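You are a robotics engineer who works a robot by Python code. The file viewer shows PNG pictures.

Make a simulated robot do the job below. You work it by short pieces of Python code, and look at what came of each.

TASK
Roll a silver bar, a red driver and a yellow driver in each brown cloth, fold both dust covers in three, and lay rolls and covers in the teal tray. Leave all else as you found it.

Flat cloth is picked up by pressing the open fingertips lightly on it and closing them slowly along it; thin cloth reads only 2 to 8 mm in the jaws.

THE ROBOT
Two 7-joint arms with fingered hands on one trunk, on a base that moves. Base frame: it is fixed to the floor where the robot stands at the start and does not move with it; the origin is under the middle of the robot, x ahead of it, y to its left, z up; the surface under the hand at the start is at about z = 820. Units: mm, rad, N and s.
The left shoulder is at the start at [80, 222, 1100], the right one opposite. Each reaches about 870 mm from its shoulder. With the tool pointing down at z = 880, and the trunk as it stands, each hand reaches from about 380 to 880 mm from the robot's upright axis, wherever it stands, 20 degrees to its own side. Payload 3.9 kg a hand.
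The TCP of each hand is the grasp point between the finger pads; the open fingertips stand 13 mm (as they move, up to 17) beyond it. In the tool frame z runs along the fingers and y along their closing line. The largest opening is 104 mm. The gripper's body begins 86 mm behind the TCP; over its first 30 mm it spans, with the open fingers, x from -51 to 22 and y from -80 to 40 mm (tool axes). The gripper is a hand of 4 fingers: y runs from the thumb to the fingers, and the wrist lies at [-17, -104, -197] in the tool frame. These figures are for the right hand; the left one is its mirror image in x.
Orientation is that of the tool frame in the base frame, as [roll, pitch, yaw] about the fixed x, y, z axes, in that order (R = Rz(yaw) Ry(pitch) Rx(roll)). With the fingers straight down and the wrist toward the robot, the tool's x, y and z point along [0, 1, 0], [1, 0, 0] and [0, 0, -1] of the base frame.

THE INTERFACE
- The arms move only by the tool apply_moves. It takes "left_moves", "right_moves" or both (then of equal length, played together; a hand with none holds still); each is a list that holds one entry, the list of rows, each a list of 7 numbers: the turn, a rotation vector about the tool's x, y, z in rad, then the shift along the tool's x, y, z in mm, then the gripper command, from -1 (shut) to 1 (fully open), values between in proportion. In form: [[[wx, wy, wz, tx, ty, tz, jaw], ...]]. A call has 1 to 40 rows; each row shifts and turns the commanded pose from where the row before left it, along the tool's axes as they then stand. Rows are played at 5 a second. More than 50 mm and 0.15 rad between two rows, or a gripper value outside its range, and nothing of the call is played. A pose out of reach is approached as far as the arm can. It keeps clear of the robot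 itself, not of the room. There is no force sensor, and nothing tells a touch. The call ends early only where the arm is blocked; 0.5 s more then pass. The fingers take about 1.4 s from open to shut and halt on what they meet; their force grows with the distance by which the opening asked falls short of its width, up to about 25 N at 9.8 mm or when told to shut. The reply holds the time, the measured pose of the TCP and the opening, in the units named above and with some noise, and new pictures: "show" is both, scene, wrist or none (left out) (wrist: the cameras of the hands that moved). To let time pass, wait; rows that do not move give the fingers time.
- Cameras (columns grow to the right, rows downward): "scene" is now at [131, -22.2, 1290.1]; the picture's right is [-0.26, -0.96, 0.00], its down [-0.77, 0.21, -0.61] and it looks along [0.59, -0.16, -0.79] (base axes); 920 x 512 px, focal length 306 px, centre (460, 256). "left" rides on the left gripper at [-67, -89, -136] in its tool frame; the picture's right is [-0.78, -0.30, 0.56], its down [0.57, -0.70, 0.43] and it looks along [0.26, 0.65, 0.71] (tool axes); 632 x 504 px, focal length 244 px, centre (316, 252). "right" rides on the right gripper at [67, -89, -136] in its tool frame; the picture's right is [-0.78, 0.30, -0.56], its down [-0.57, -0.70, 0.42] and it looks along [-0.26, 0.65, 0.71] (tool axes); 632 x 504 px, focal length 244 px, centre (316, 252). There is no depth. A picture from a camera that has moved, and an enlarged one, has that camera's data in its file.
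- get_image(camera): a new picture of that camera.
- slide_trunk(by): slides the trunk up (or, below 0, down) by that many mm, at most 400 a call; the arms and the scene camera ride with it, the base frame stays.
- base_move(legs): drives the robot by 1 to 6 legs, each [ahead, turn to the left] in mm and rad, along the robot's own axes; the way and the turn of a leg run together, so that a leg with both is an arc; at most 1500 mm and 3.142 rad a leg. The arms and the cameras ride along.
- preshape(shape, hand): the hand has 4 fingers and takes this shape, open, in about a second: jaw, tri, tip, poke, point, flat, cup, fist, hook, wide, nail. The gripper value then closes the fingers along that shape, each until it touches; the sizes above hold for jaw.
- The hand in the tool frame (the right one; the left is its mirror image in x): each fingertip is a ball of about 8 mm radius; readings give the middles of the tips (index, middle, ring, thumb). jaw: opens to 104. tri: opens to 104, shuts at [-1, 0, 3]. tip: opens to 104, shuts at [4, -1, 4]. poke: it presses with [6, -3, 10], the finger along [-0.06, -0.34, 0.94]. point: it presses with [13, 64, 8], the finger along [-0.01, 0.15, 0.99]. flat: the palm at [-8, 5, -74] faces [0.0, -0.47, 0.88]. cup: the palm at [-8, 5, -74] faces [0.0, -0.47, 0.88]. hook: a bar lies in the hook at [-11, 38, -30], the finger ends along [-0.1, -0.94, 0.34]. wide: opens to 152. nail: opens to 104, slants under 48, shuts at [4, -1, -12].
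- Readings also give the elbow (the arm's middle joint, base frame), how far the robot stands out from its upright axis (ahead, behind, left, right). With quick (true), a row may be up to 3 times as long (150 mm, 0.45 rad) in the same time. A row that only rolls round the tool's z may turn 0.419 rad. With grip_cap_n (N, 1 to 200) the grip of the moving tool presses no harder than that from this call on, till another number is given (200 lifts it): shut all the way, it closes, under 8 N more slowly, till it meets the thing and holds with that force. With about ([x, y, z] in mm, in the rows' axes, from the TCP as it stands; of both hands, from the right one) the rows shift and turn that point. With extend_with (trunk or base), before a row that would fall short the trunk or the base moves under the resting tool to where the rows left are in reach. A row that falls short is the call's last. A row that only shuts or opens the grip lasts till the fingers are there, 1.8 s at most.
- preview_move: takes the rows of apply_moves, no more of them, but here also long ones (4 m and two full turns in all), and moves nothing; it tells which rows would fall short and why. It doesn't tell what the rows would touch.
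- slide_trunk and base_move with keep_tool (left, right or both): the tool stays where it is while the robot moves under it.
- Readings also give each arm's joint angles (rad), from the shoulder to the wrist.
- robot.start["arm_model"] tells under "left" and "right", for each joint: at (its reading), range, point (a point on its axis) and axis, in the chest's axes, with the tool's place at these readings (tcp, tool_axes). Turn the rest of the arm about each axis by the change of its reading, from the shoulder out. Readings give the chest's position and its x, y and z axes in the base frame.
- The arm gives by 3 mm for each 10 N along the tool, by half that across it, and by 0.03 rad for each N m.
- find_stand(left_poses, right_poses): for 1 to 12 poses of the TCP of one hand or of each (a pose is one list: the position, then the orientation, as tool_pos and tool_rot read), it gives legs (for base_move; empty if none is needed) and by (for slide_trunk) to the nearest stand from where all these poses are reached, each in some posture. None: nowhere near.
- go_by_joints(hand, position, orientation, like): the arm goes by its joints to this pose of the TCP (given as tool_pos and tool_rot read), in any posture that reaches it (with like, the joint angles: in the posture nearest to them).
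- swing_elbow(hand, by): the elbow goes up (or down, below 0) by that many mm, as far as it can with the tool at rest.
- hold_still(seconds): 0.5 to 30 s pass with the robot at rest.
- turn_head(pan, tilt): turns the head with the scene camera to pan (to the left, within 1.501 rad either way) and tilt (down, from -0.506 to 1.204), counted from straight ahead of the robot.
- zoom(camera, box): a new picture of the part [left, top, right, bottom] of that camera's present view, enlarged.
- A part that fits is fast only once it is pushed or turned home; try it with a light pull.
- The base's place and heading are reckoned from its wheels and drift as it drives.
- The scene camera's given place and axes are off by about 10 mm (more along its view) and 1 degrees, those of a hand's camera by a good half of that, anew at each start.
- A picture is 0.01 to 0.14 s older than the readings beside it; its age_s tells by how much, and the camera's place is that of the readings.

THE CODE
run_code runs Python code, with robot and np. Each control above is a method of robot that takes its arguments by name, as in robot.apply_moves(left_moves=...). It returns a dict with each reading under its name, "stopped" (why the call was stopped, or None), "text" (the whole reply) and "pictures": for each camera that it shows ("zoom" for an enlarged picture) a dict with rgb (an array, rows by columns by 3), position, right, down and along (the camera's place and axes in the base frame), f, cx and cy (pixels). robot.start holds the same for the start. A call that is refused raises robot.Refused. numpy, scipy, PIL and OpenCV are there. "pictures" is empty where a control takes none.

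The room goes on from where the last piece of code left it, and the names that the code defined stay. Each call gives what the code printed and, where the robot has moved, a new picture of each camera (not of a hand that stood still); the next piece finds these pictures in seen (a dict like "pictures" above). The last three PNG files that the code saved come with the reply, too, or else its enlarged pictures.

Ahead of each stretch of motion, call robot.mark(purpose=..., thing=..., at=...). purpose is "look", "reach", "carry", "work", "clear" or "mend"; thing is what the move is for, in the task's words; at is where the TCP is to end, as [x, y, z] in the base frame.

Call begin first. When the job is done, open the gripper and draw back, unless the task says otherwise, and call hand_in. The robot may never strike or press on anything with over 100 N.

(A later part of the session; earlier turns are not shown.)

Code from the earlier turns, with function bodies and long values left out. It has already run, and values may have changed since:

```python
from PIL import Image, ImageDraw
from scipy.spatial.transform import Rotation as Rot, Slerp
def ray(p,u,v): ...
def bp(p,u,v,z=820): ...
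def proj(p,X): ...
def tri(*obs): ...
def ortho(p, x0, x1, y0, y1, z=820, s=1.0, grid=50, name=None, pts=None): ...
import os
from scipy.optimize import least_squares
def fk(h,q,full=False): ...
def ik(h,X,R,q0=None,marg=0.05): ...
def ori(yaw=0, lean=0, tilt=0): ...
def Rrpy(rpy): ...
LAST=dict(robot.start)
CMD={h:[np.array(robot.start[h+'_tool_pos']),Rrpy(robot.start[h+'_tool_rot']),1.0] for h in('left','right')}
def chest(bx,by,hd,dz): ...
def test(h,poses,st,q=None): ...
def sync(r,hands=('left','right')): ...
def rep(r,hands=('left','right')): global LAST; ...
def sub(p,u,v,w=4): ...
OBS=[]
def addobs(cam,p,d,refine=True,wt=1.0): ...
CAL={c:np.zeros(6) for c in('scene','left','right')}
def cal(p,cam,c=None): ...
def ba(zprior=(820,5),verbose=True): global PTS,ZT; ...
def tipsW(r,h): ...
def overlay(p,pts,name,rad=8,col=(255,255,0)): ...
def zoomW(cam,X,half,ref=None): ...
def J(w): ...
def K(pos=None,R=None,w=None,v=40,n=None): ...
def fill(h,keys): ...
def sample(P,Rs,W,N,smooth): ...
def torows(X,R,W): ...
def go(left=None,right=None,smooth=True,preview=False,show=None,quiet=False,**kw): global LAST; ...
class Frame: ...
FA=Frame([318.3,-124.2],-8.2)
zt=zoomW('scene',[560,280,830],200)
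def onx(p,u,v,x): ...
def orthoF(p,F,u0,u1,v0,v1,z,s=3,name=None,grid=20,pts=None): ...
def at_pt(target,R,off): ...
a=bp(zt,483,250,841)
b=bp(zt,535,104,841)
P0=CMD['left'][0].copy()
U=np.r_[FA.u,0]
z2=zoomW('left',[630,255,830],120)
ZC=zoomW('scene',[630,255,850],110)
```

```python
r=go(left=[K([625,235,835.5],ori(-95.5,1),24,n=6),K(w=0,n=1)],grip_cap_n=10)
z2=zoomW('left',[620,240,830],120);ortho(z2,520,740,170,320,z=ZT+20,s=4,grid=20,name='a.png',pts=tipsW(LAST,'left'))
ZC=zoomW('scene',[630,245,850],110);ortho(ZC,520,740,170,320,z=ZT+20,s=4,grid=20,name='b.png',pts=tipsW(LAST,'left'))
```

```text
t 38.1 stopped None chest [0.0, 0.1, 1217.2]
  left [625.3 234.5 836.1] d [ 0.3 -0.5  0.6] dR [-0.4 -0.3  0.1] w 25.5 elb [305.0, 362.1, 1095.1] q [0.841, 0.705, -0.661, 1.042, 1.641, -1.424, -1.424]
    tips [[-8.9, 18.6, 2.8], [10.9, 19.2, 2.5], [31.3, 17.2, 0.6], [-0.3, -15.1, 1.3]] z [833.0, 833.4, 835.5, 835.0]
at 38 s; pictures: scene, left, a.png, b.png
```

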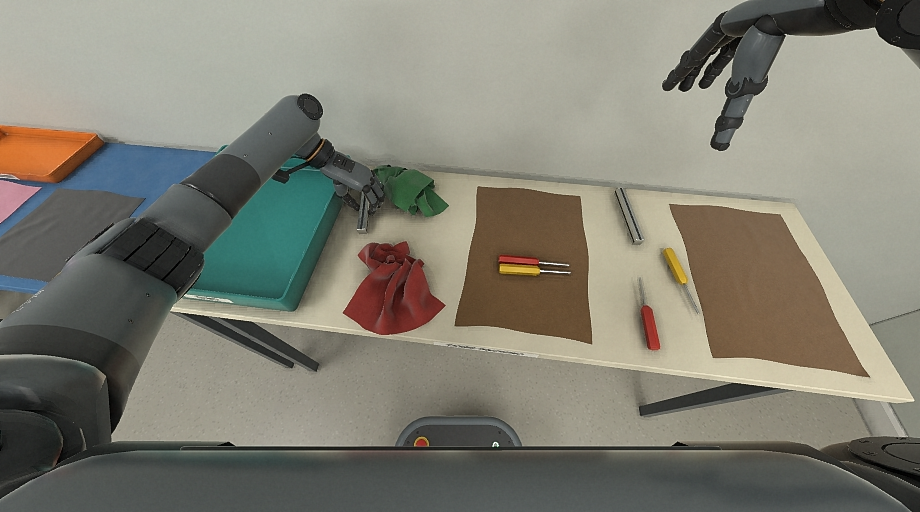

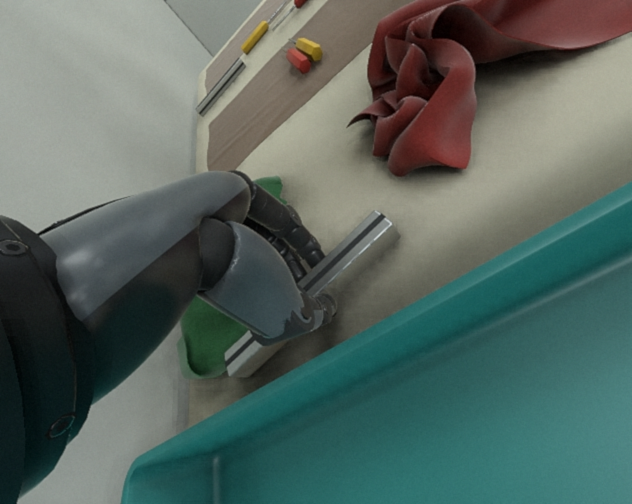

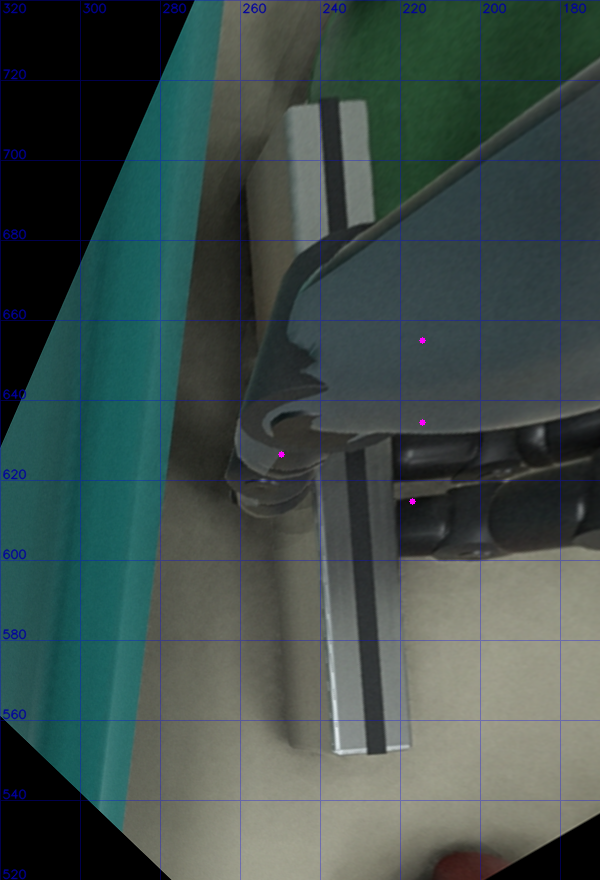

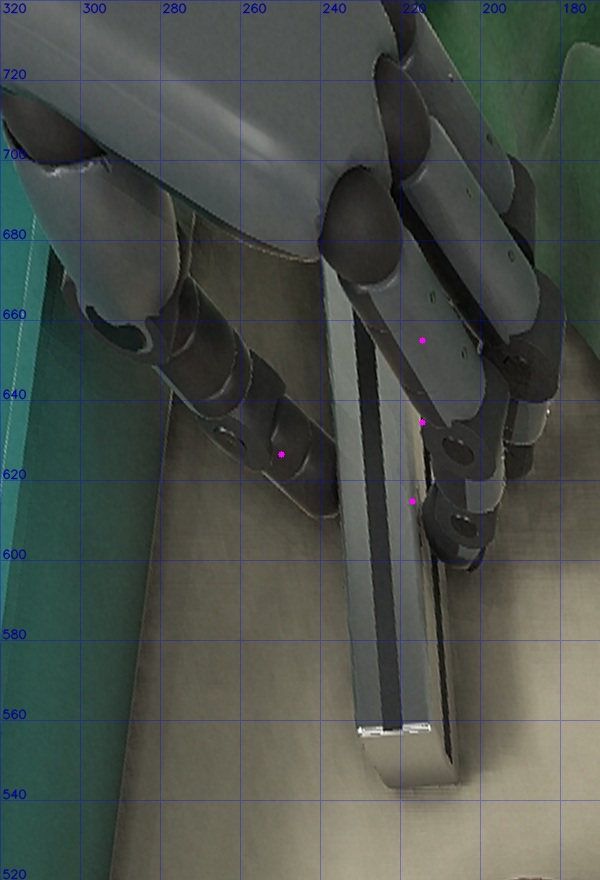

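```python
r=robot.get_image(camera='left');print(r['text'])
z2=zoomW('left',[620,240,830],100);Image.fromarray(z2['rgb']).save('a.png')
```

```text
taken
at 38 s; pictures: a.png
```

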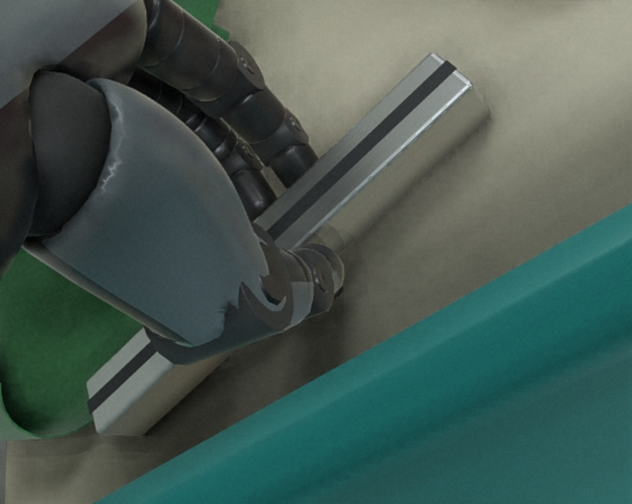

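```python
robot.mark(purpose='carry',thing='silver bar',at=FA(149,-10,857).tolist())
r=go(left=[K(w=0,n=1),K([625,232,848],n=2)],grip_cap_n=15)
z2=zoomW('left',[620,235,840],100);Image.fromarray(z2['rgb']).save('a.png')
```

```text
t 39.1 stopped None chest [0.0, 0.1, 1217.2]
  left [624.4 231.8 848.7] d [-0.6 -0.2  0.7] dR [-0.2 -0.2 -0. ] w 19.8 elb [303.2, 366.9, 1098.3] q [0.84, 0.723, -0.653, 1.089, 1.644, -1.436, -1.389]
    tips [[-8.4, 17.9, 4.6], [11.1, 16.2, 3.4], [30.7, 14.3, -0.4], [-0.3, -14.5, 1.3]] z [843.8, 845.1, 849.0, 847.6]
at 39 s; pictures: scene, left, a.png
```

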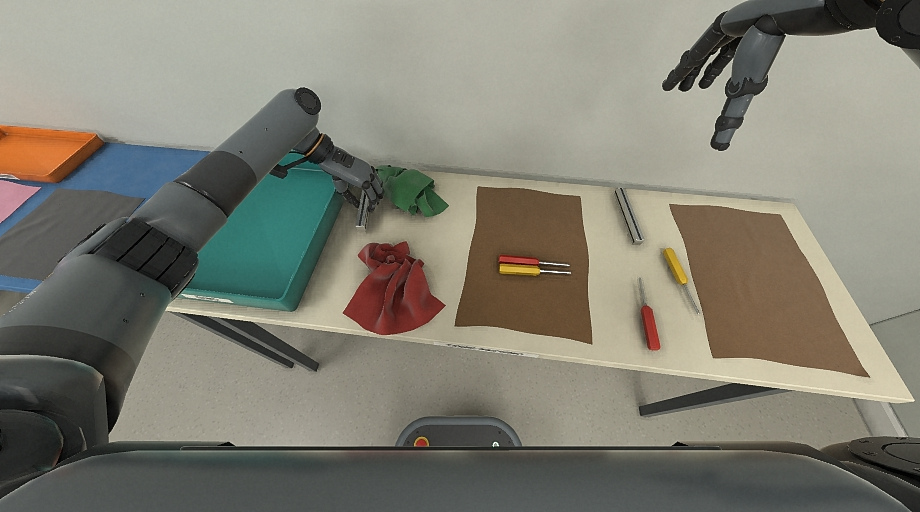

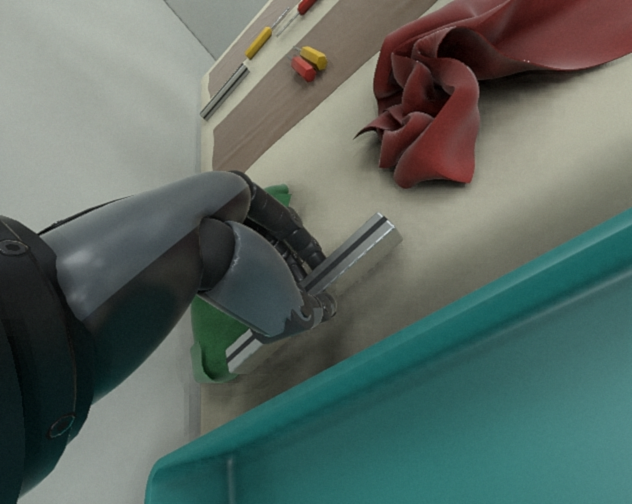

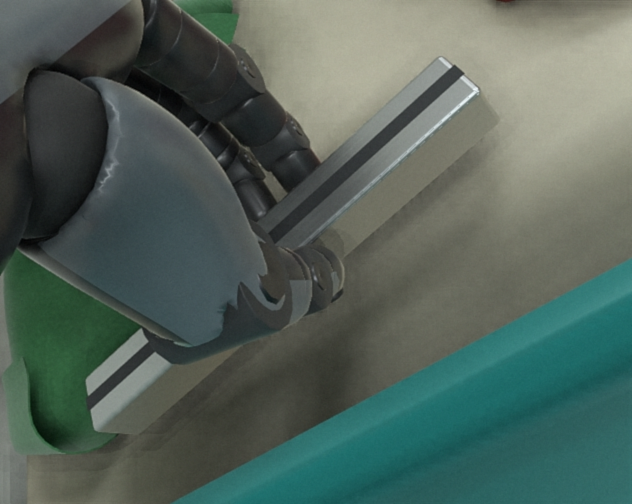

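```python
Rp=FA.R(-4.7,0)
r=go(left=[K([618,225,885],n=2),K([590,170,915],ori(-80),n=2),K([510,-20,915],ori(-38),n=6),K(FA(150,-14,888),Rp,n=4),K(FA(149,-19,870),n=2)])
ZA=zoomW('right',FA(150,0,850),130);Image.fromarray(ZA['rgb']).save('a.png')
ZB=zoomW('left',FA(150,-20,850),100);Image.fromarray(ZB['rgb']).save('b.png')
ZC=zoomW('scene',FA(150,0,850),90);Image.fromarray(ZC['rgb']).save('c.png')
```

```text
t 43.1 stopped None chest [0.1, -0.2, 1217.3]
  left [ 463.2 -165.2  871.8] d [ 0.13 -0.94  1.8 ] dR [-0.1  0.1  0.1] w 18.6 elb [266.1, 200.9, 997.2] q [0.682, 0.094, -1.203, 1.682, 0.059, -1.525, 1.215]
    tips [[-8.4, 17.9, 4.6], [11.1, 16.2, 3.4], [30.7, 14.3, -0.4], [-1.0, -14.2, 2.3]] z [867.2, 868.4, 872.1, 869.5]
at 43 s; pictures: scene, left, a.png, b.png, c.png
```

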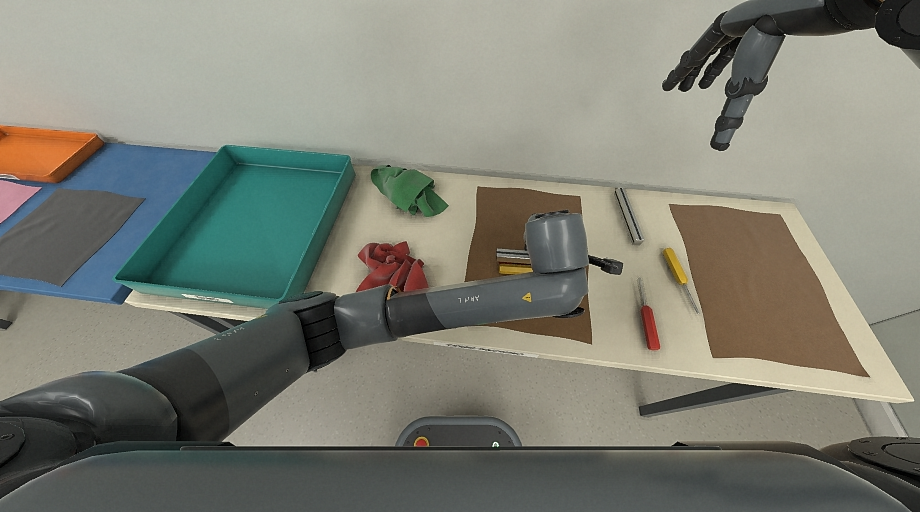

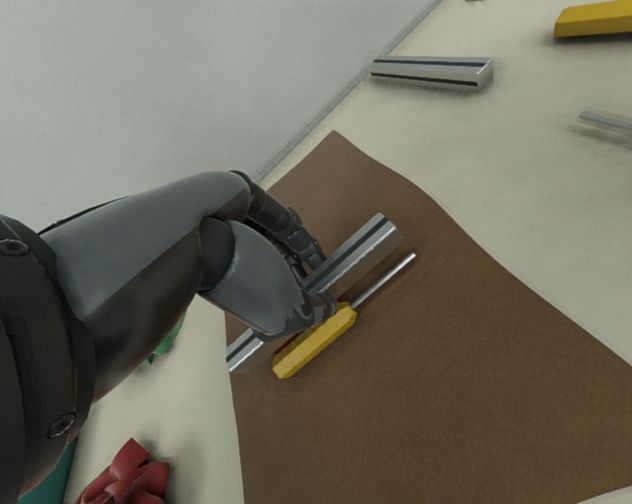

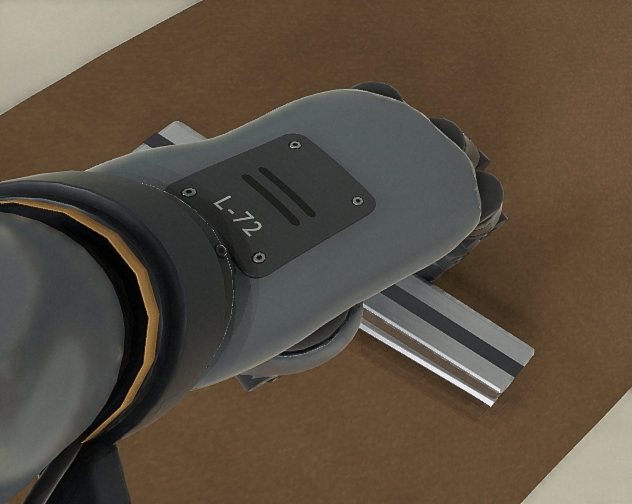

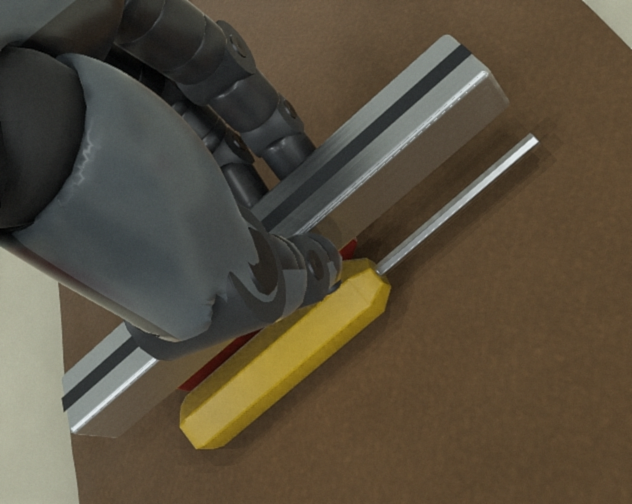

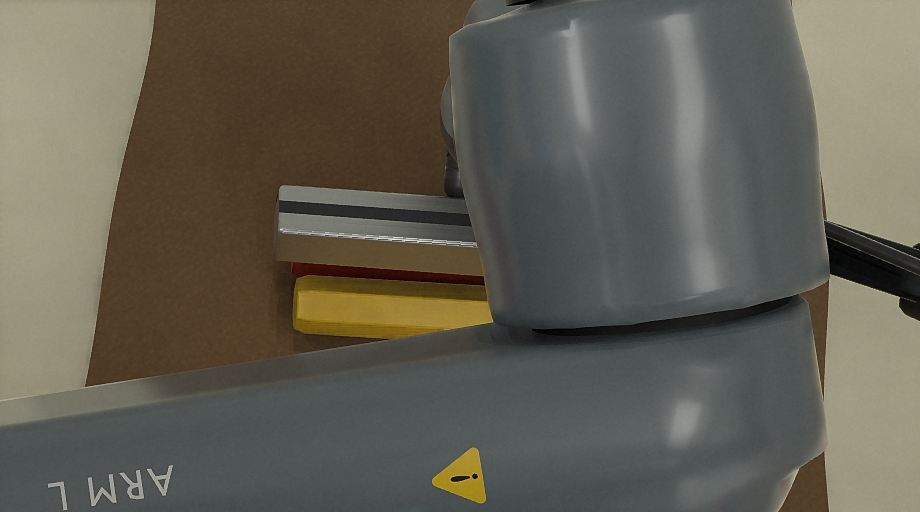

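```python
X,e=tri((ZA,176,121),(ZC,282,185.5));print('left far top corner',FA.inv(X),e)
X,e=tri((ZA,159,136),(ZC,280,207));print('left slot',FA.inv(X),e);zb=X[2]
X,e=tri((ZA,519,370),(ZB,464,50));print('right slot',FA.inv(X),e)
for z in (zb-3,zb,zb+3): print(z,FA.inv(bp(ZA,519,370,z)),FA.inv(bp(ZA,385,290,z)),FA.inv(bp(ZC,465,218,z)))
```

```text
left far top corner [153.7   66.2  877.12] [0.1, 0.1]
left slot [147.14  66.12 873.77] [0.2, 0.2]
right slot [153.46 -92.62 878.44] [0.0, 0.0]
870.7694165343908 [154.67 -92.73 870.77] [150.02 -32.   870.77] [153.53   2.59 870.77]
873.7694165343908 [154.2  -92.69 873.77] [149.58 -32.37 873.77] [151.5    3.09 873.77]
876.7694165343908 [153.72 -92.66 876.77] [149.13 -32.74 876.77] [149.47   3.6  876.77]
at 43 s; pictures: none, as the robot has not moved
```

```python
r=go(left=[K(FA(149.3,-14,859),n=2),K(FA(149.3,-13,855),n=1)])
robot.mark(purpose='clear',thing='silver bar',at=FA(120,20,900).tolist())
r=go(left=[K(w=24,n=1),K(w=36,n=2)])
ZB=zoomW('left',FA(150,-10,850),100);Image.fromarray(ZB['rgb']).save('b.png')
```

```text
t 43.9 stopped None chest [0.3, -0.1, 1217.3]
  left [ 465.  -159.2  856.9] d [ 0.78 -0.84  1.9 ] dR [-0.1  0.1  0. ] w 18.6 elb [262.0, 208.1, 993.1] q [0.661, 0.113, -1.215, 1.672, 0.045, -1.489, 1.218]
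    tips [[-8.4, 17.9, 4.6], [11.1, 16.2, 3.4], [30.7, 14.3, -0.4], [-1.0, -14.2, 2.3]] z [852.3, 853.5, 857.2, 854.6]
t 45.9 stopped None chest [0.2, -0.1, 1217.3]
  left [ 465.  -159.3  857.3] d [ 0.78 -0.94  2.3 ] dR [-0.1  0.1  0. ] w 33.8 elb [262.0, 207.0, 993.0] q [0.661, 0.113, -1.215, 1.672, 0.047, -1.491, 1.218]
    tips [[-8.7, 25.5, 2.9], [10.7, 26.4, 4.5], [31.8, 26.2, 0.2], [-0.6, -27.1, 3.4]] z [854.4, 852.8, 857.0, 853.9]
at 46 s; pictures: scene, left, b.png
```

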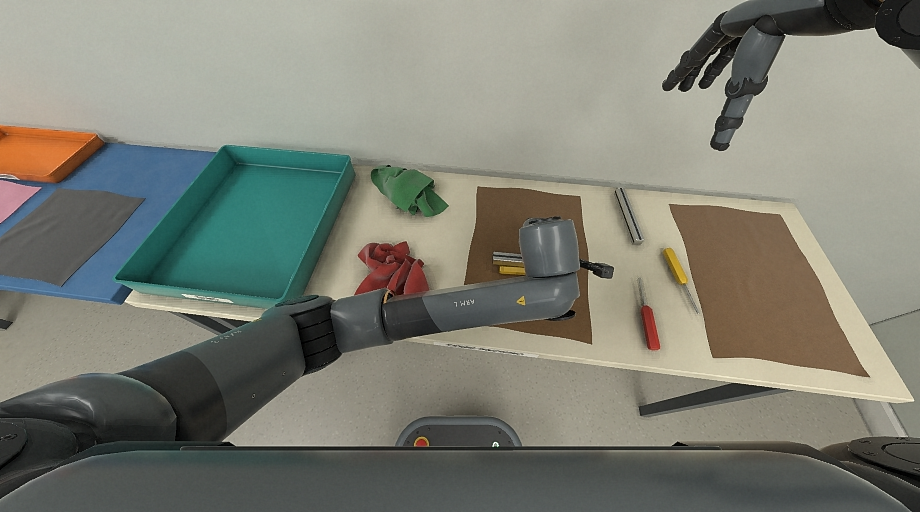

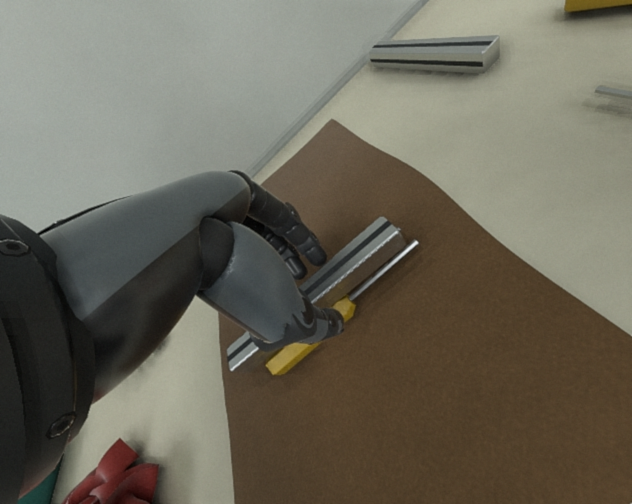

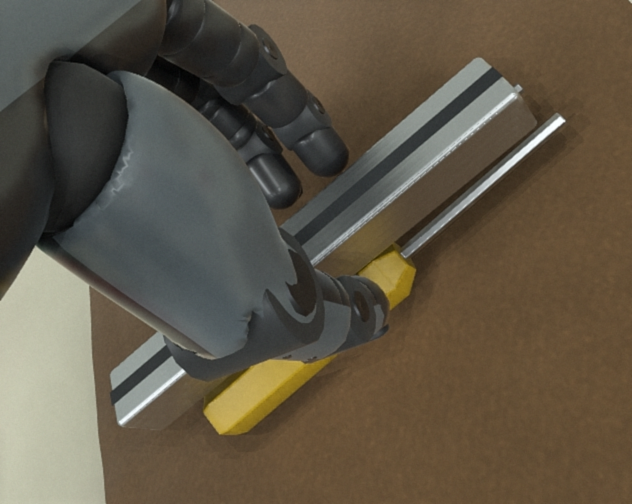

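```python
kl=[K(FA(147,-8,890),n=2),K(FA(70,75,900),FA.R(0),26,n=4),K(FA(12,100,860),FA.R(0),24,n=4)]
kr=[K([465,-290,1120],n=2),K(FA(60,-125,960),FA.R(0),50,n=4),K(FA(12,-100,860),FA.R(0),24,n=4)]
r=go(left=kl,right=kr,preview=True)
```

```text
11 rows: right hand would fall short: row 4, 5, 6, 7, 8, 9, 10, 11 (row 4: joint 1, 4 at its end (1 is at the shoulder); short by 40.0 mm and 0.035 rad; the last pose is in reach with the trunk moved by 50.0 mm; with extend_with the robot looks for a place from which the rows are in reach)
left fingertips at the last pose, as now bent (base frame): [[368.0, -40.0, 858.0], [372.0, -21.0, 858.0], [375.0, 0.0, 861.0], [318.0, -24.0, 859.0]]
right fingertips at the last pose, as now bent (base frame): [[376.0, -221.0, 858.0], [373.0, -244.0, 857.0], [370.0, -268.0, 861.0], [256.0, -216.0, 859.0]]
at 46 s; pictures: scene
```

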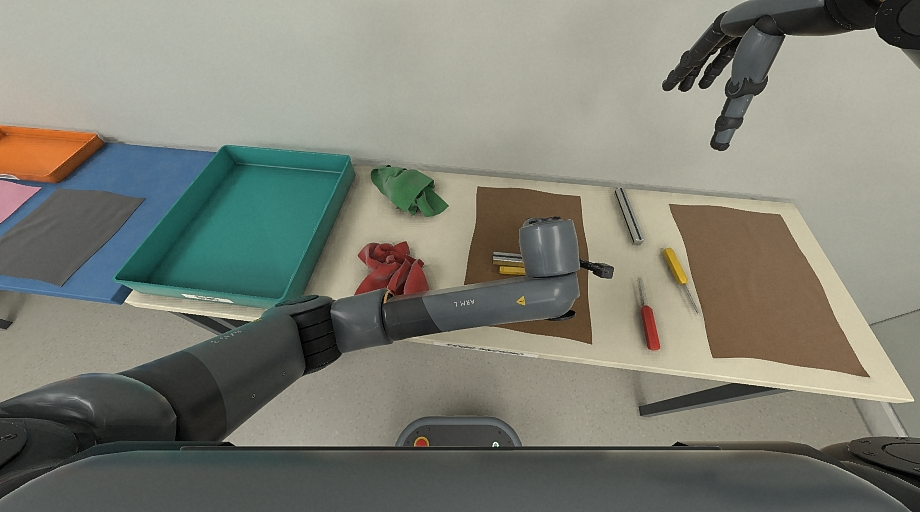

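```python
r=robot.slide_trunk(by=60);sync(r);rep(r)
kl=[K(FA(110,45,912),FA.R(-2),30,n=3),K(FA(40,92,895),FA.R(0),26,n=4),K(FA(12,100,855),FA.R(0),24,n=3)]
kr=[K([465,-285,1110],w=80,n=3),K(FA(55,-120,945),FA.R(0),45,n=4),K(FA(12,-100,855),FA.R(0),24,n=3)]
r=go(left=kl,right=kr,preview=True)
```

```text
t 47.2 stopped None chest [0.1, -0.3, 1277.5]
  left [ 464.7 -159.2  916.7] d [0. 0. 0.] dR [0. 0. 0.] w 33.8 elb [262.9, 207.8, 1054.0] q [0.665, 0.113, -1.218, 1.67, 0.049, -1.489, 1.223]
    tips [[-8.7, 25.5, 2.9], [10.7, 26.4, 4.5], [31.8, 26.2, 0.2], [-0.6, -27.1, 3.4]] z [913.8, 912.2, 916.4, 913.3]
  right [ 478.7 -290.7 1242.1] d [0. 0. 0.] dR [0. 0. 0.] w 103.5 elb [147.9, -502.8, 1249.8] q [0.346, 1.393, 0.187, 2.377, 1.323, -1.63, 0.85]
    tips [[12.2, 58.5, 2.8], [-10.2, 60.4, 4.6], [-35.1, 59.9, -0.1], [0.4, -60.3, 1.5]] z [1239.7, 1237.8, 1242.4, 1240.3]
11 rows: right hand would fall short: row 6, 7, 8, 9, 10, 11 (row 6: the arm would meet the robot's body; short by 23.0 mm and 0.017 rad; another posture of the arm reaches the last pose; with extend_with the robot looks for a place from which the rows are in reach)
left fingertips at the last pose, as now bent (base frame): [[368.0, -39.0, 851.0], [372.0, -20.0, 851.0], [375.0, 1.0, 854.0], [318.0, -23.0, 852.0]]
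right fingertips at the last pose, as now bent (base frame): [[376.0, -221.0, 852.0], [374.0, -244.0, 852.0], [371.0, -268.0, 856.0], [257.0, -216.0, 854.0]]
at 47 s; pictures: scene, right, left
```

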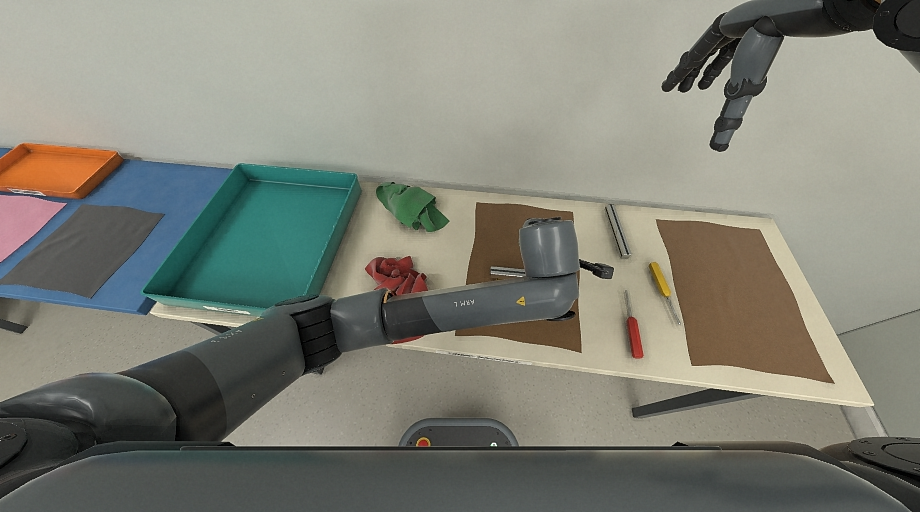

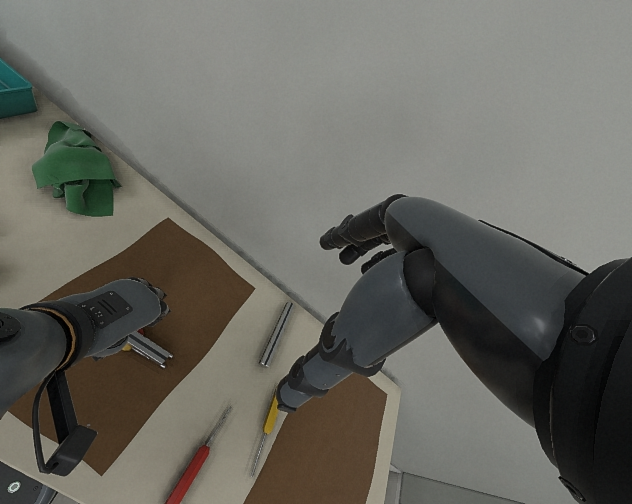

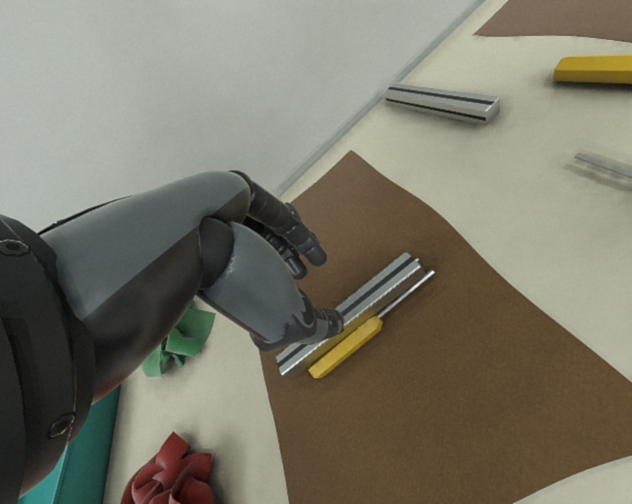

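```python
kl=[K(FA(110,45,912),FA.R(-2),30,n=4),K(FA(50,92,900),FA.R(0),26,n=4),K(FA(25,100,875),FA.R(0),24,n=3),K(FA(12,100,850),FA.R(0),24,n=3)]
kr=[K([475,-295,1080],w=80,n=4),K(FA(120,-140,925),FA.R(0),45,n=4),K(FA(50,-108,872),FA.R(0),28,n=3),K(FA(12,-100,850),FA.R(0),24,n=3)]
r=go(left=kl,right=kr,preview=True)
r=go(right=kr,preview=True)
```

```text
14 rows: every row is in reach
left fingertips at the last pose, as now bent (base frame): [[368.0, -39.0, 846.0], [372.0, -20.0, 846.0], [375.0, 1.0, 849.0], [318.0, -23.0, 847.0]]
right fingertips at the last pose, as now bent (base frame): [[376.0, -221.0, 848.0], [374.0, -244.0, 847.0], [370.0, -268.0, 851.0], [257.0, -216.0, 850.0]]
14 rows: every row is in reach
right fingertips at the last pose, as now bent (base frame): [[376.0, -221.0, 848.0], [374.0, -244.0, 847.0], [370.0, -268.0, 851.0], [257.0, -216.0, 850.0]]
at 47 s; pictures: scene
```

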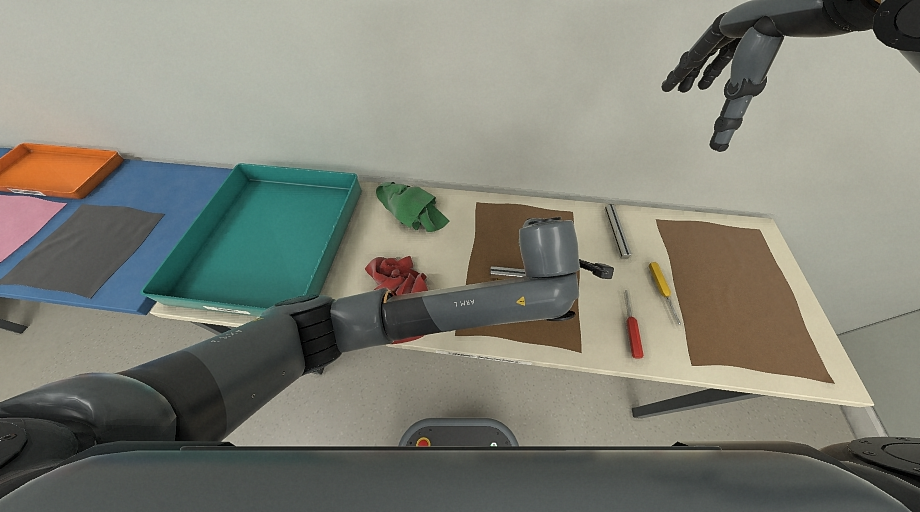

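```python
robot.mark(purpose='reach',thing='brown cloth',at=FA(12,-100,834).tolist())
r=go(left=kl,right=kr)
for h,nm in(('left','a'),('right','b')):
    z=zoomW(h,CMD[h][0]+[0,0,-20],90);overlay(z,tipsW(LAST,h),nm+'.png')
```

```text
t 50.5 stopped None chest [-0.1, -0.1, 1277.6]
  left [344.4 -26.7 850.6] d [-0.04  0.23  0.6 ] dR [-0.1 -0.2 -0.1] w 23.7 elb [162.1, 342.0, 1026.8] q [0.286, 0.538, -1.395, 2.103, -0.274, -1.471, 1.386]
    tips [[-8.3, 18.7, 4.3], [11.5, 20.6, 4.2], [30.8, 20.3, -0.4], [-0.1, -22.4, 3.3]] z [846.4, 846.5, 851.0, 847.2]
  right [ 315.9 -224.6  850.4] d [-0.01  0.29  0.4 ] dR [-0.3 -0.2 -0.1] w 23.7 elb [-58.9, -431.1, 1116.1] q [-0.592, 0.908, -0.634, 2.388, -0.365, -1.035, 1.206]
    tips [[8.0, 17.7, 4.6], [-11.0, 18.4, 3.7], [-30.8, 20.3, 0.8], [-0.2, -18.3, 1.7]] z [845.8, 846.8, 849.8, 848.6]
at 50 s; pictures: scene, right, left, a.png, b.png
```

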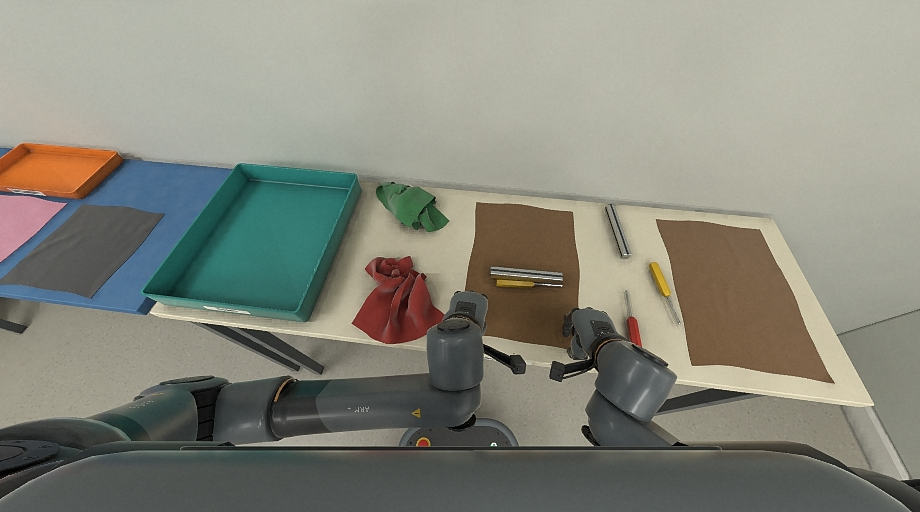

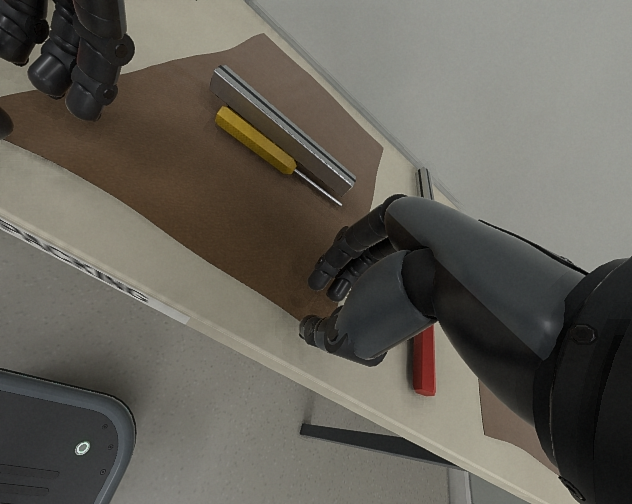

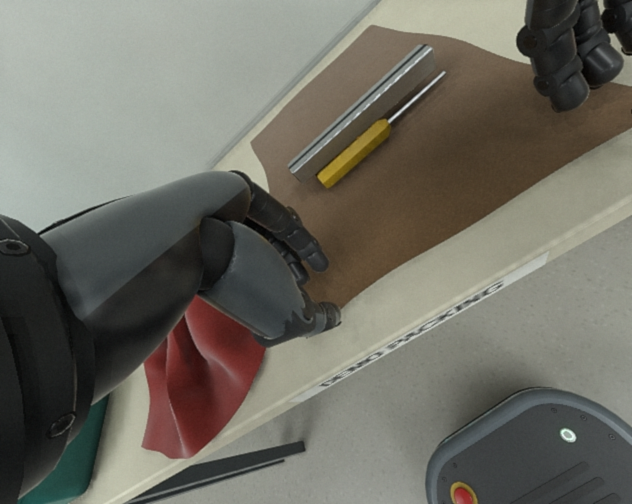

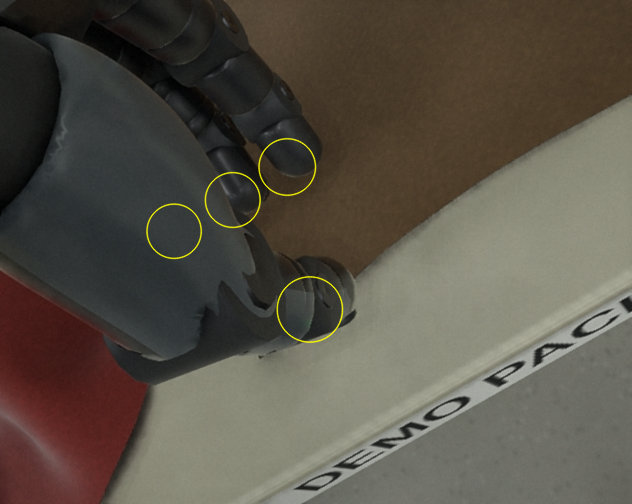

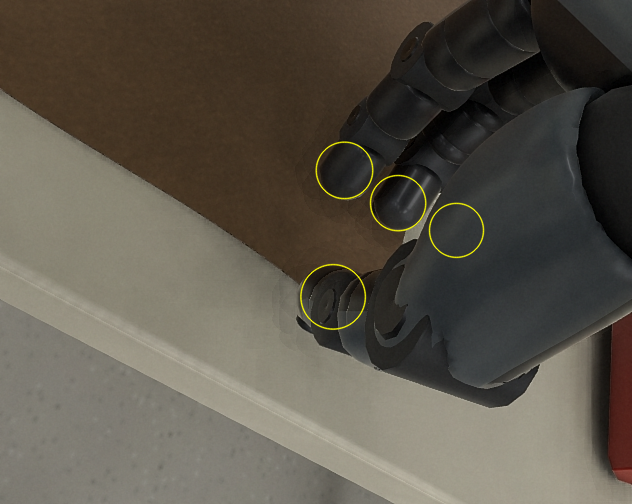

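```python
rawL=robot.zoom(camera='left',box=[270,220,370,300])['pictures']['zoom'];rawR=robot.zoom(camera='right',box=[270,230,370,310])['pictures']['zoom']
TL=tipsW(LAST,'left');TR=tipsW(LAST,'right')
im=[]
for p,c,T in((rawL,'left',TL),(rawR,'right',TR)):
    overlay(cal(p,c),T[:2],'t.png');im.append(np.array(Image.open('t.png')));print(proj(cal(p,c),T[:2]))
Image.fromarray(np.hstack(im)).save('a.png');os.remove('t.png')
addobs('left',seen['left'],dict(AFR=(371,25),AFL=(250,142)))
addobs('right',seen['right'],dict(AFL=(263,33),AFR=(383,148)))
addobs('scene',seen['scene'],dict(AFL=(475,202),AFR=(573,211),BFL=(656,220),BFR=(761,229),BNL=(691,365),BNR=(835,383),G1=(449,221),R2=(351,323)))
```

```text
[[293.81 309.69]
 [169.72 384.54]]
[[292.27 315.44]
 [415.68 390.62]]
at 50 s; pictures: a.png
```

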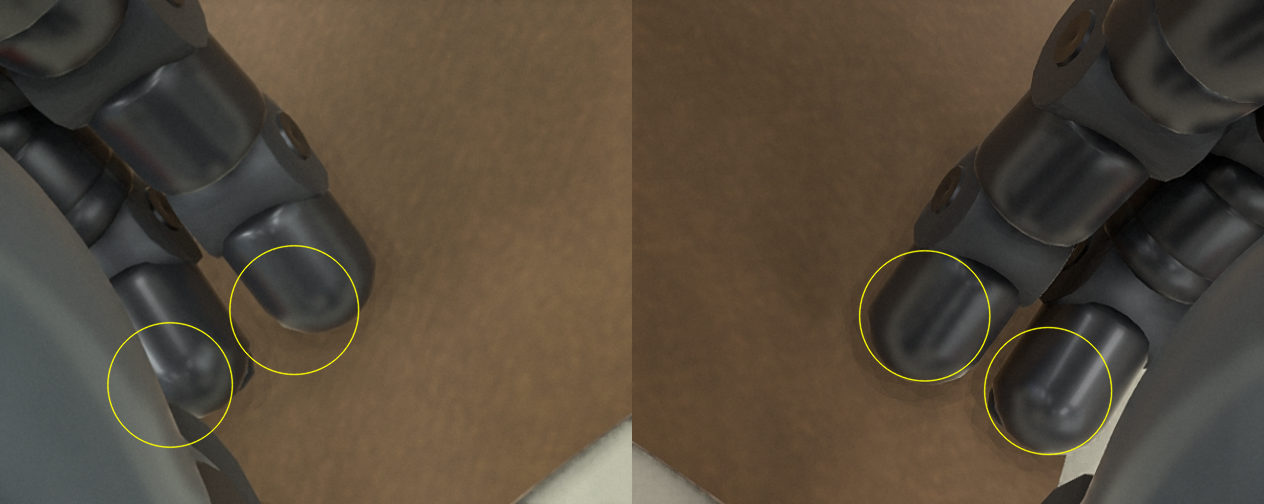

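```python
EXTRA=[lambda C:((proj(cal(rawL,'left',C['left']),TL[:2])-[[311,267],[191,353]])/6).ravel(),lambda C:((proj(cal(rawR,'right',C['right']),TR[:2])-[[298,315],[420,390]])/6).ravel()]
def ba2():
    global PTS,ZT
    names=sorted({o[2] for o in OBS});views=[]
    for o in OBS:
        if o[0]!='scene' and not any(o[1] is v for v in views): views.append(o[1])
    vi=[next((j for j,v in enumerate(views) if v is o[1]),-1) for o in OBS];n0=19+2*len(names)
    x0=np.r_[np.concatenate([CAL[c] for c in CAL]),ZT,np.concatenate([PTS[n] if n in PTS else next(bp(o[1],o[3],o[4])[:2] for o in OBS if o[2]==n) for n in names]),np.zeros(6*len(views))]
    def f(x):
        C={c:x[6*i:6*i+6] for i,c in enumerate(CAL)};res=[]
        for (cam,p,n,u,v,wt),j in zip(OBS,vi):
            i=names.index(n);X=np.r_[x[19+2*i:21+2*i],x[18]];q=cal(p,cam,C[cam])
            if j>=0:
                e=x[n0+6*j:n0+6*j+6];X=q['position']+Rot.from_rotvec(-e[3:]).apply(X-e[:3]-q['position'])
            res+=list(wt*(proj(q,X)-[u,v])/0.35)
        for c in C: res+=list(C[c]/((1 if c=='scene' else .6)*np.array([6,6,9,.012,.012,.012])))
        res.append((x[18]-820)/3)
        res+=list((x[n0:].reshape(-1,6)/[2.5,2.5,2.5,.005,.005,.005]).ravel())
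        for fn in EXTRA: res+=list(fn(C))
        return np.array(res)
    s=least_squares(f,x0,loss='soft_l1',x_scale='jac')
    for i,c in enumerate(CAL): CAL[c]=s.x[6*i:6*i+6];print(c,CAL[c][:3],np.degrees(CAL[c][3:]))
    ZT=s.x[18];PTS={n:s.x[19+2*i:21+2*i] for i,n in enumerate(names)}
    print('z',ZT,'rms',np.sqrt(np.mean((s.fun[:2*len(OBS)]*.35)**2)),{n:v.round(1).tolist() for n,v in PTS.items()})
    for v,e in zip(views,s.x[n0:].reshape(-1,6)): print(np.array(v['position']).round(),e[:3],np.degrees(e[3:]))
ba2()
a=orthoF(cal(seen['left'],'left'),FA,-50,200,-160,160,ZT,s=3,name='a.png',pts=np.r_[TL,TR])
a=orthoF(cal(seen['right'],'right'),FA,-50,200,-160,160,ZT,s=3,name='b.png',pts=np.r_[TL,TR])
```

```text
scene [3.26 2.7  6.49] [-0.13  0.04 -0.06]
left [-2.94  7.76 -3.61] [-0.27  0.27 -0.09]
right [-0.66 -1.98 -4.08] [ 0.28 -0.6   0.  ]
z 822.0049473649939 rms 0.11389166647342114 {'AFL': [710.5, -48.1], 'AFR': [676.4, -307.5], 'ANL': [333.6, 7.5], 'ANR': [299.0, -251.8], 'BFL': [651.5, -523.9], 'BFR': [618.2, -782.4], 'BNL': [274.5, -467.7], 'BNR': [241.8, -732.9], 'G1': [643.4, 24.9], 'R1': [377.1, 25.2], 'R2': [360.6, 230.4]}
[ 389. -224. 1199.] [-0.06  0.79 -0.17] [0.12 0.04 0.08]
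[ 389. -224. 1318.] [ 0.25  1.24 -0.08] [0.11 0.01 0.02]
[ 395.   87. 1094.] [-0.26 -1.73 -0.92] [0.01 0.14 0.03]
[ 463.  124. 1021.] [-0.3  -2.78 -0.02] [-0.05  0.05 -0.11]
[ 375. -152. 1010.] [-0.44 -1.78  0.54] [-0.09 -0.02 -0.13]
[246. -80. 987.] [ 3.43 -1.22 -0.15] [-0.36 -0.04  0.02]
[ 237. -146.  986.] [0.24 0.65 0.29] [-0.   -0.04  0.08]
at 50 s; pictures: a.png, b.png
```

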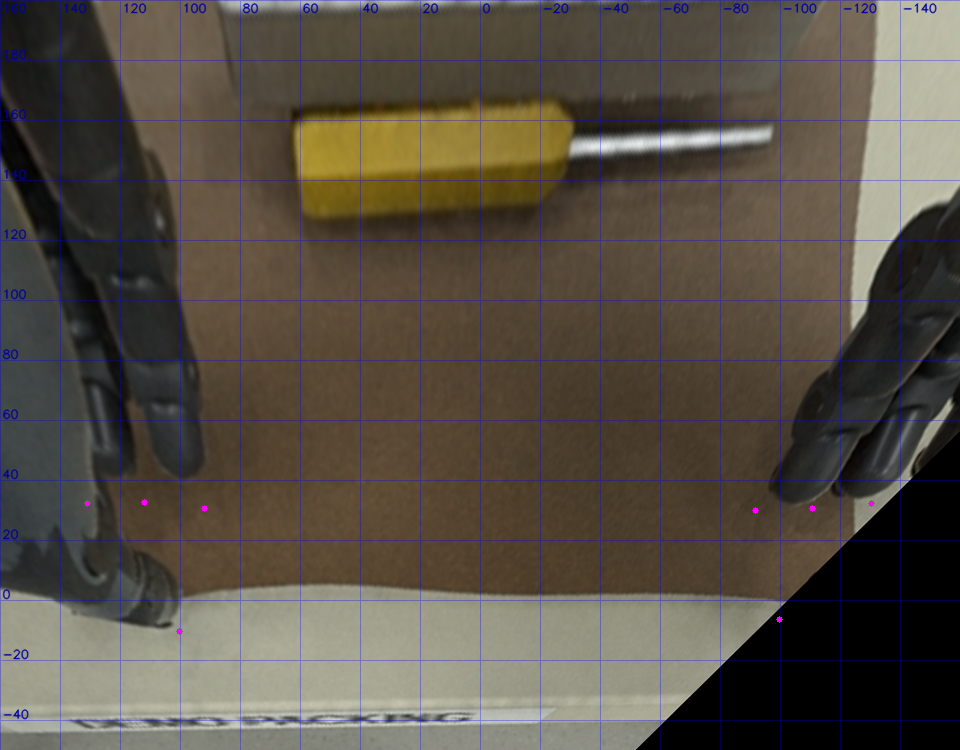

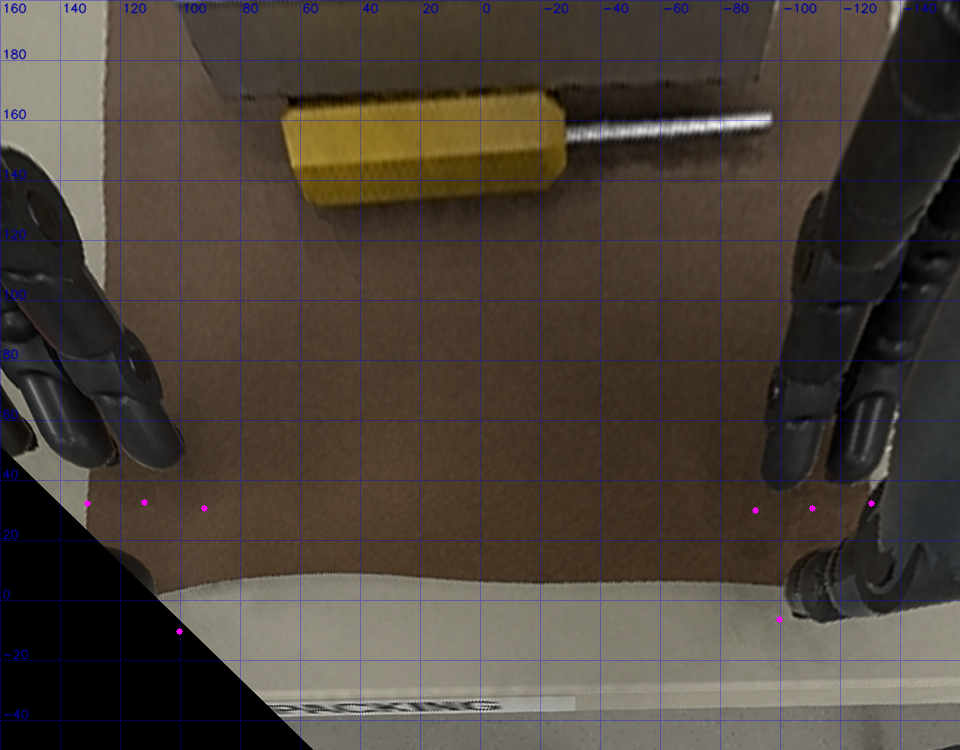

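```python
r=go(left=[K(FA(18,100,838),n=2),K(FA(18,100,834),n=1)],right=[K(FA(19,-98,838),n=2),K(FA(19,-98,834),n=1)])
for h,nm in(('left','a'),('right','b')):
    o='right' if h=='left' else 'left'
    z=zoomW(o,CMD[h][0]+[0,0,0],60);overlay(z,tipsW(LAST,h),nm+'.png')
```

```text
t 51.6 stopped None chest [-0.0, 0.0, 1277.6]
  left [350.9 -27.8 834.3] d [ 0.52 -0.01  0.3 ] dR [-0.1 -0.1 -0.1] w 23.7 elb [162.0, 339.1, 1026.1] q [0.284, 0.529, -1.393, 2.046, -0.276, -1.422, 1.398]
    tips [[-8.3, 18.7, 4.3], [11.5, 20.6, 4.2], [30.8, 20.3, -0.4], [-0.1, -22.4, 3.3]] z [830.0, 830.1, 834.7, 831.0]
  right [ 323.5 -223.9  834.8] d [0.37 0.01 0.8 ] dR [-0.2 -0.2  0. ] w 24.6 elb [-53.8, -426.0, 1106.2] q [-0.557, 0.88, -0.648, 2.327, -0.367, -1.012, 1.206]
    tips [[9.0, 20.2, 4.4], [-10.9, 20.4, 4.5], [-30.8, 20.3, 0.8], [0.0, -20.7, 2.1]] z [830.4, 830.4, 834.2, 832.6]
at 52 s; pictures: scene, right, left, a.png, b.png
```

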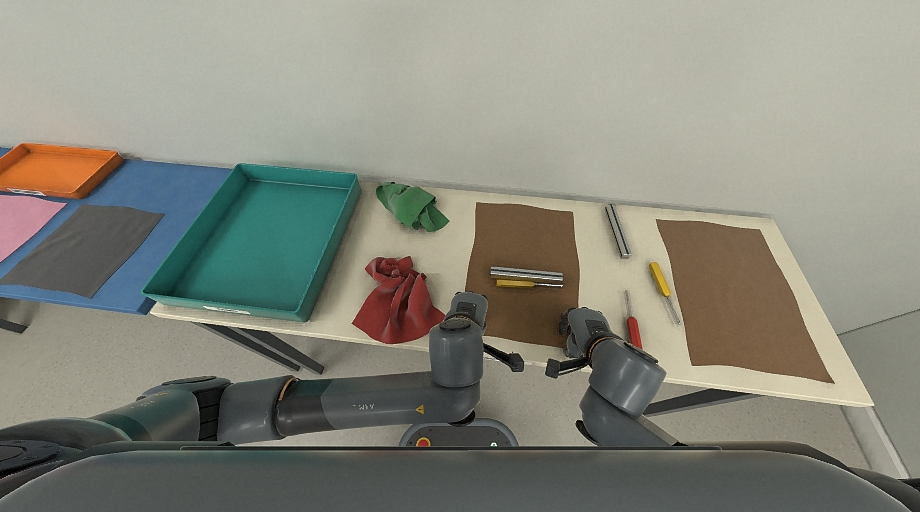

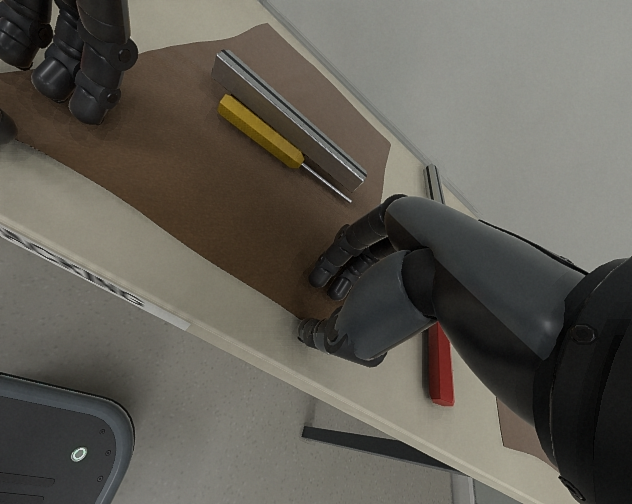

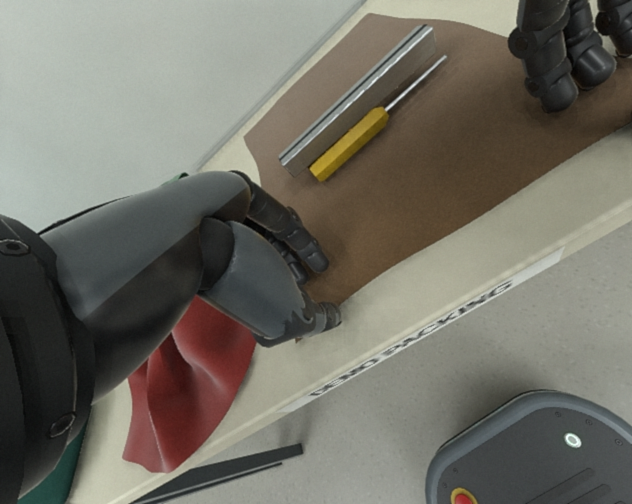

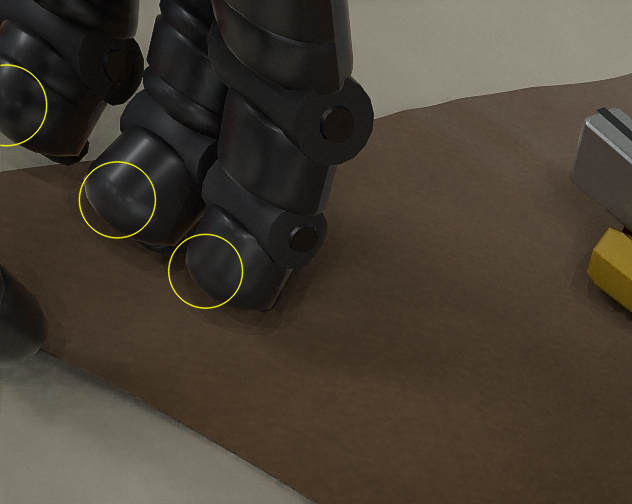

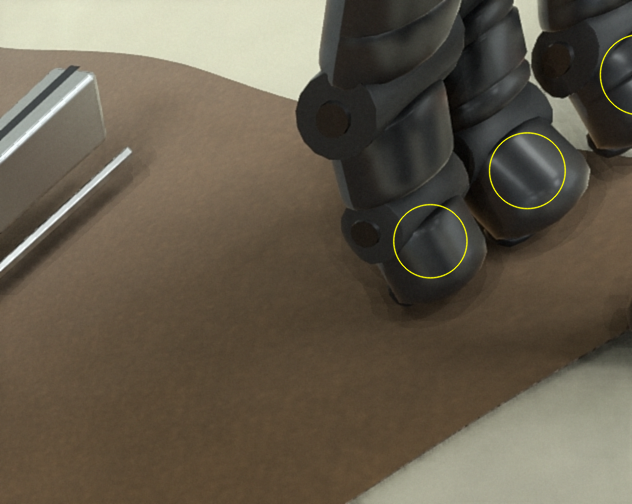

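```python
r=go(left=[K(FA(18,100,831),n=1)],right=[K(FA(19,-98,831),n=1)])
```

```text
t 52.0 stopped None chest [-0.7, 0.0, 1277.6]
  left [350.3 -27.6 831.3] d [-0.08  0.19  0.3 ] dR [-0.1 -0.1 -0.1] w 23.7 elb [161.0, 338.9, 1026.0] q [0.283, 0.527, -1.395, 2.037, -0.279, -1.415, 1.401]
    tips [[-8.3, 18.7, 4.3], [11.5, 20.6, 4.2], [30.8, 20.3, -0.4], [-0.1, -22.4, 3.3]] z [827.0, 827.1, 831.7, 828.0]
  right [ 323.7 -223.7  834.7] d [0.57 0.21 3.7 ] dR [-0.2 -0.3  0. ] w 24.6 elb [-54.0, -425.1, 1105.9] q [-0.555, 0.876, -0.648, 2.323, -0.367, -1.011, 1.206]
    tips [[9.0, 20.2, 4.4], [-10.9, 20.4, 4.5], [-30.8, 20.3, 0.8], [0.0, -20.7, 2.1]] z [830.4, 830.3, 834.1, 832.5]
at 52 s; pictures: scene, left
```

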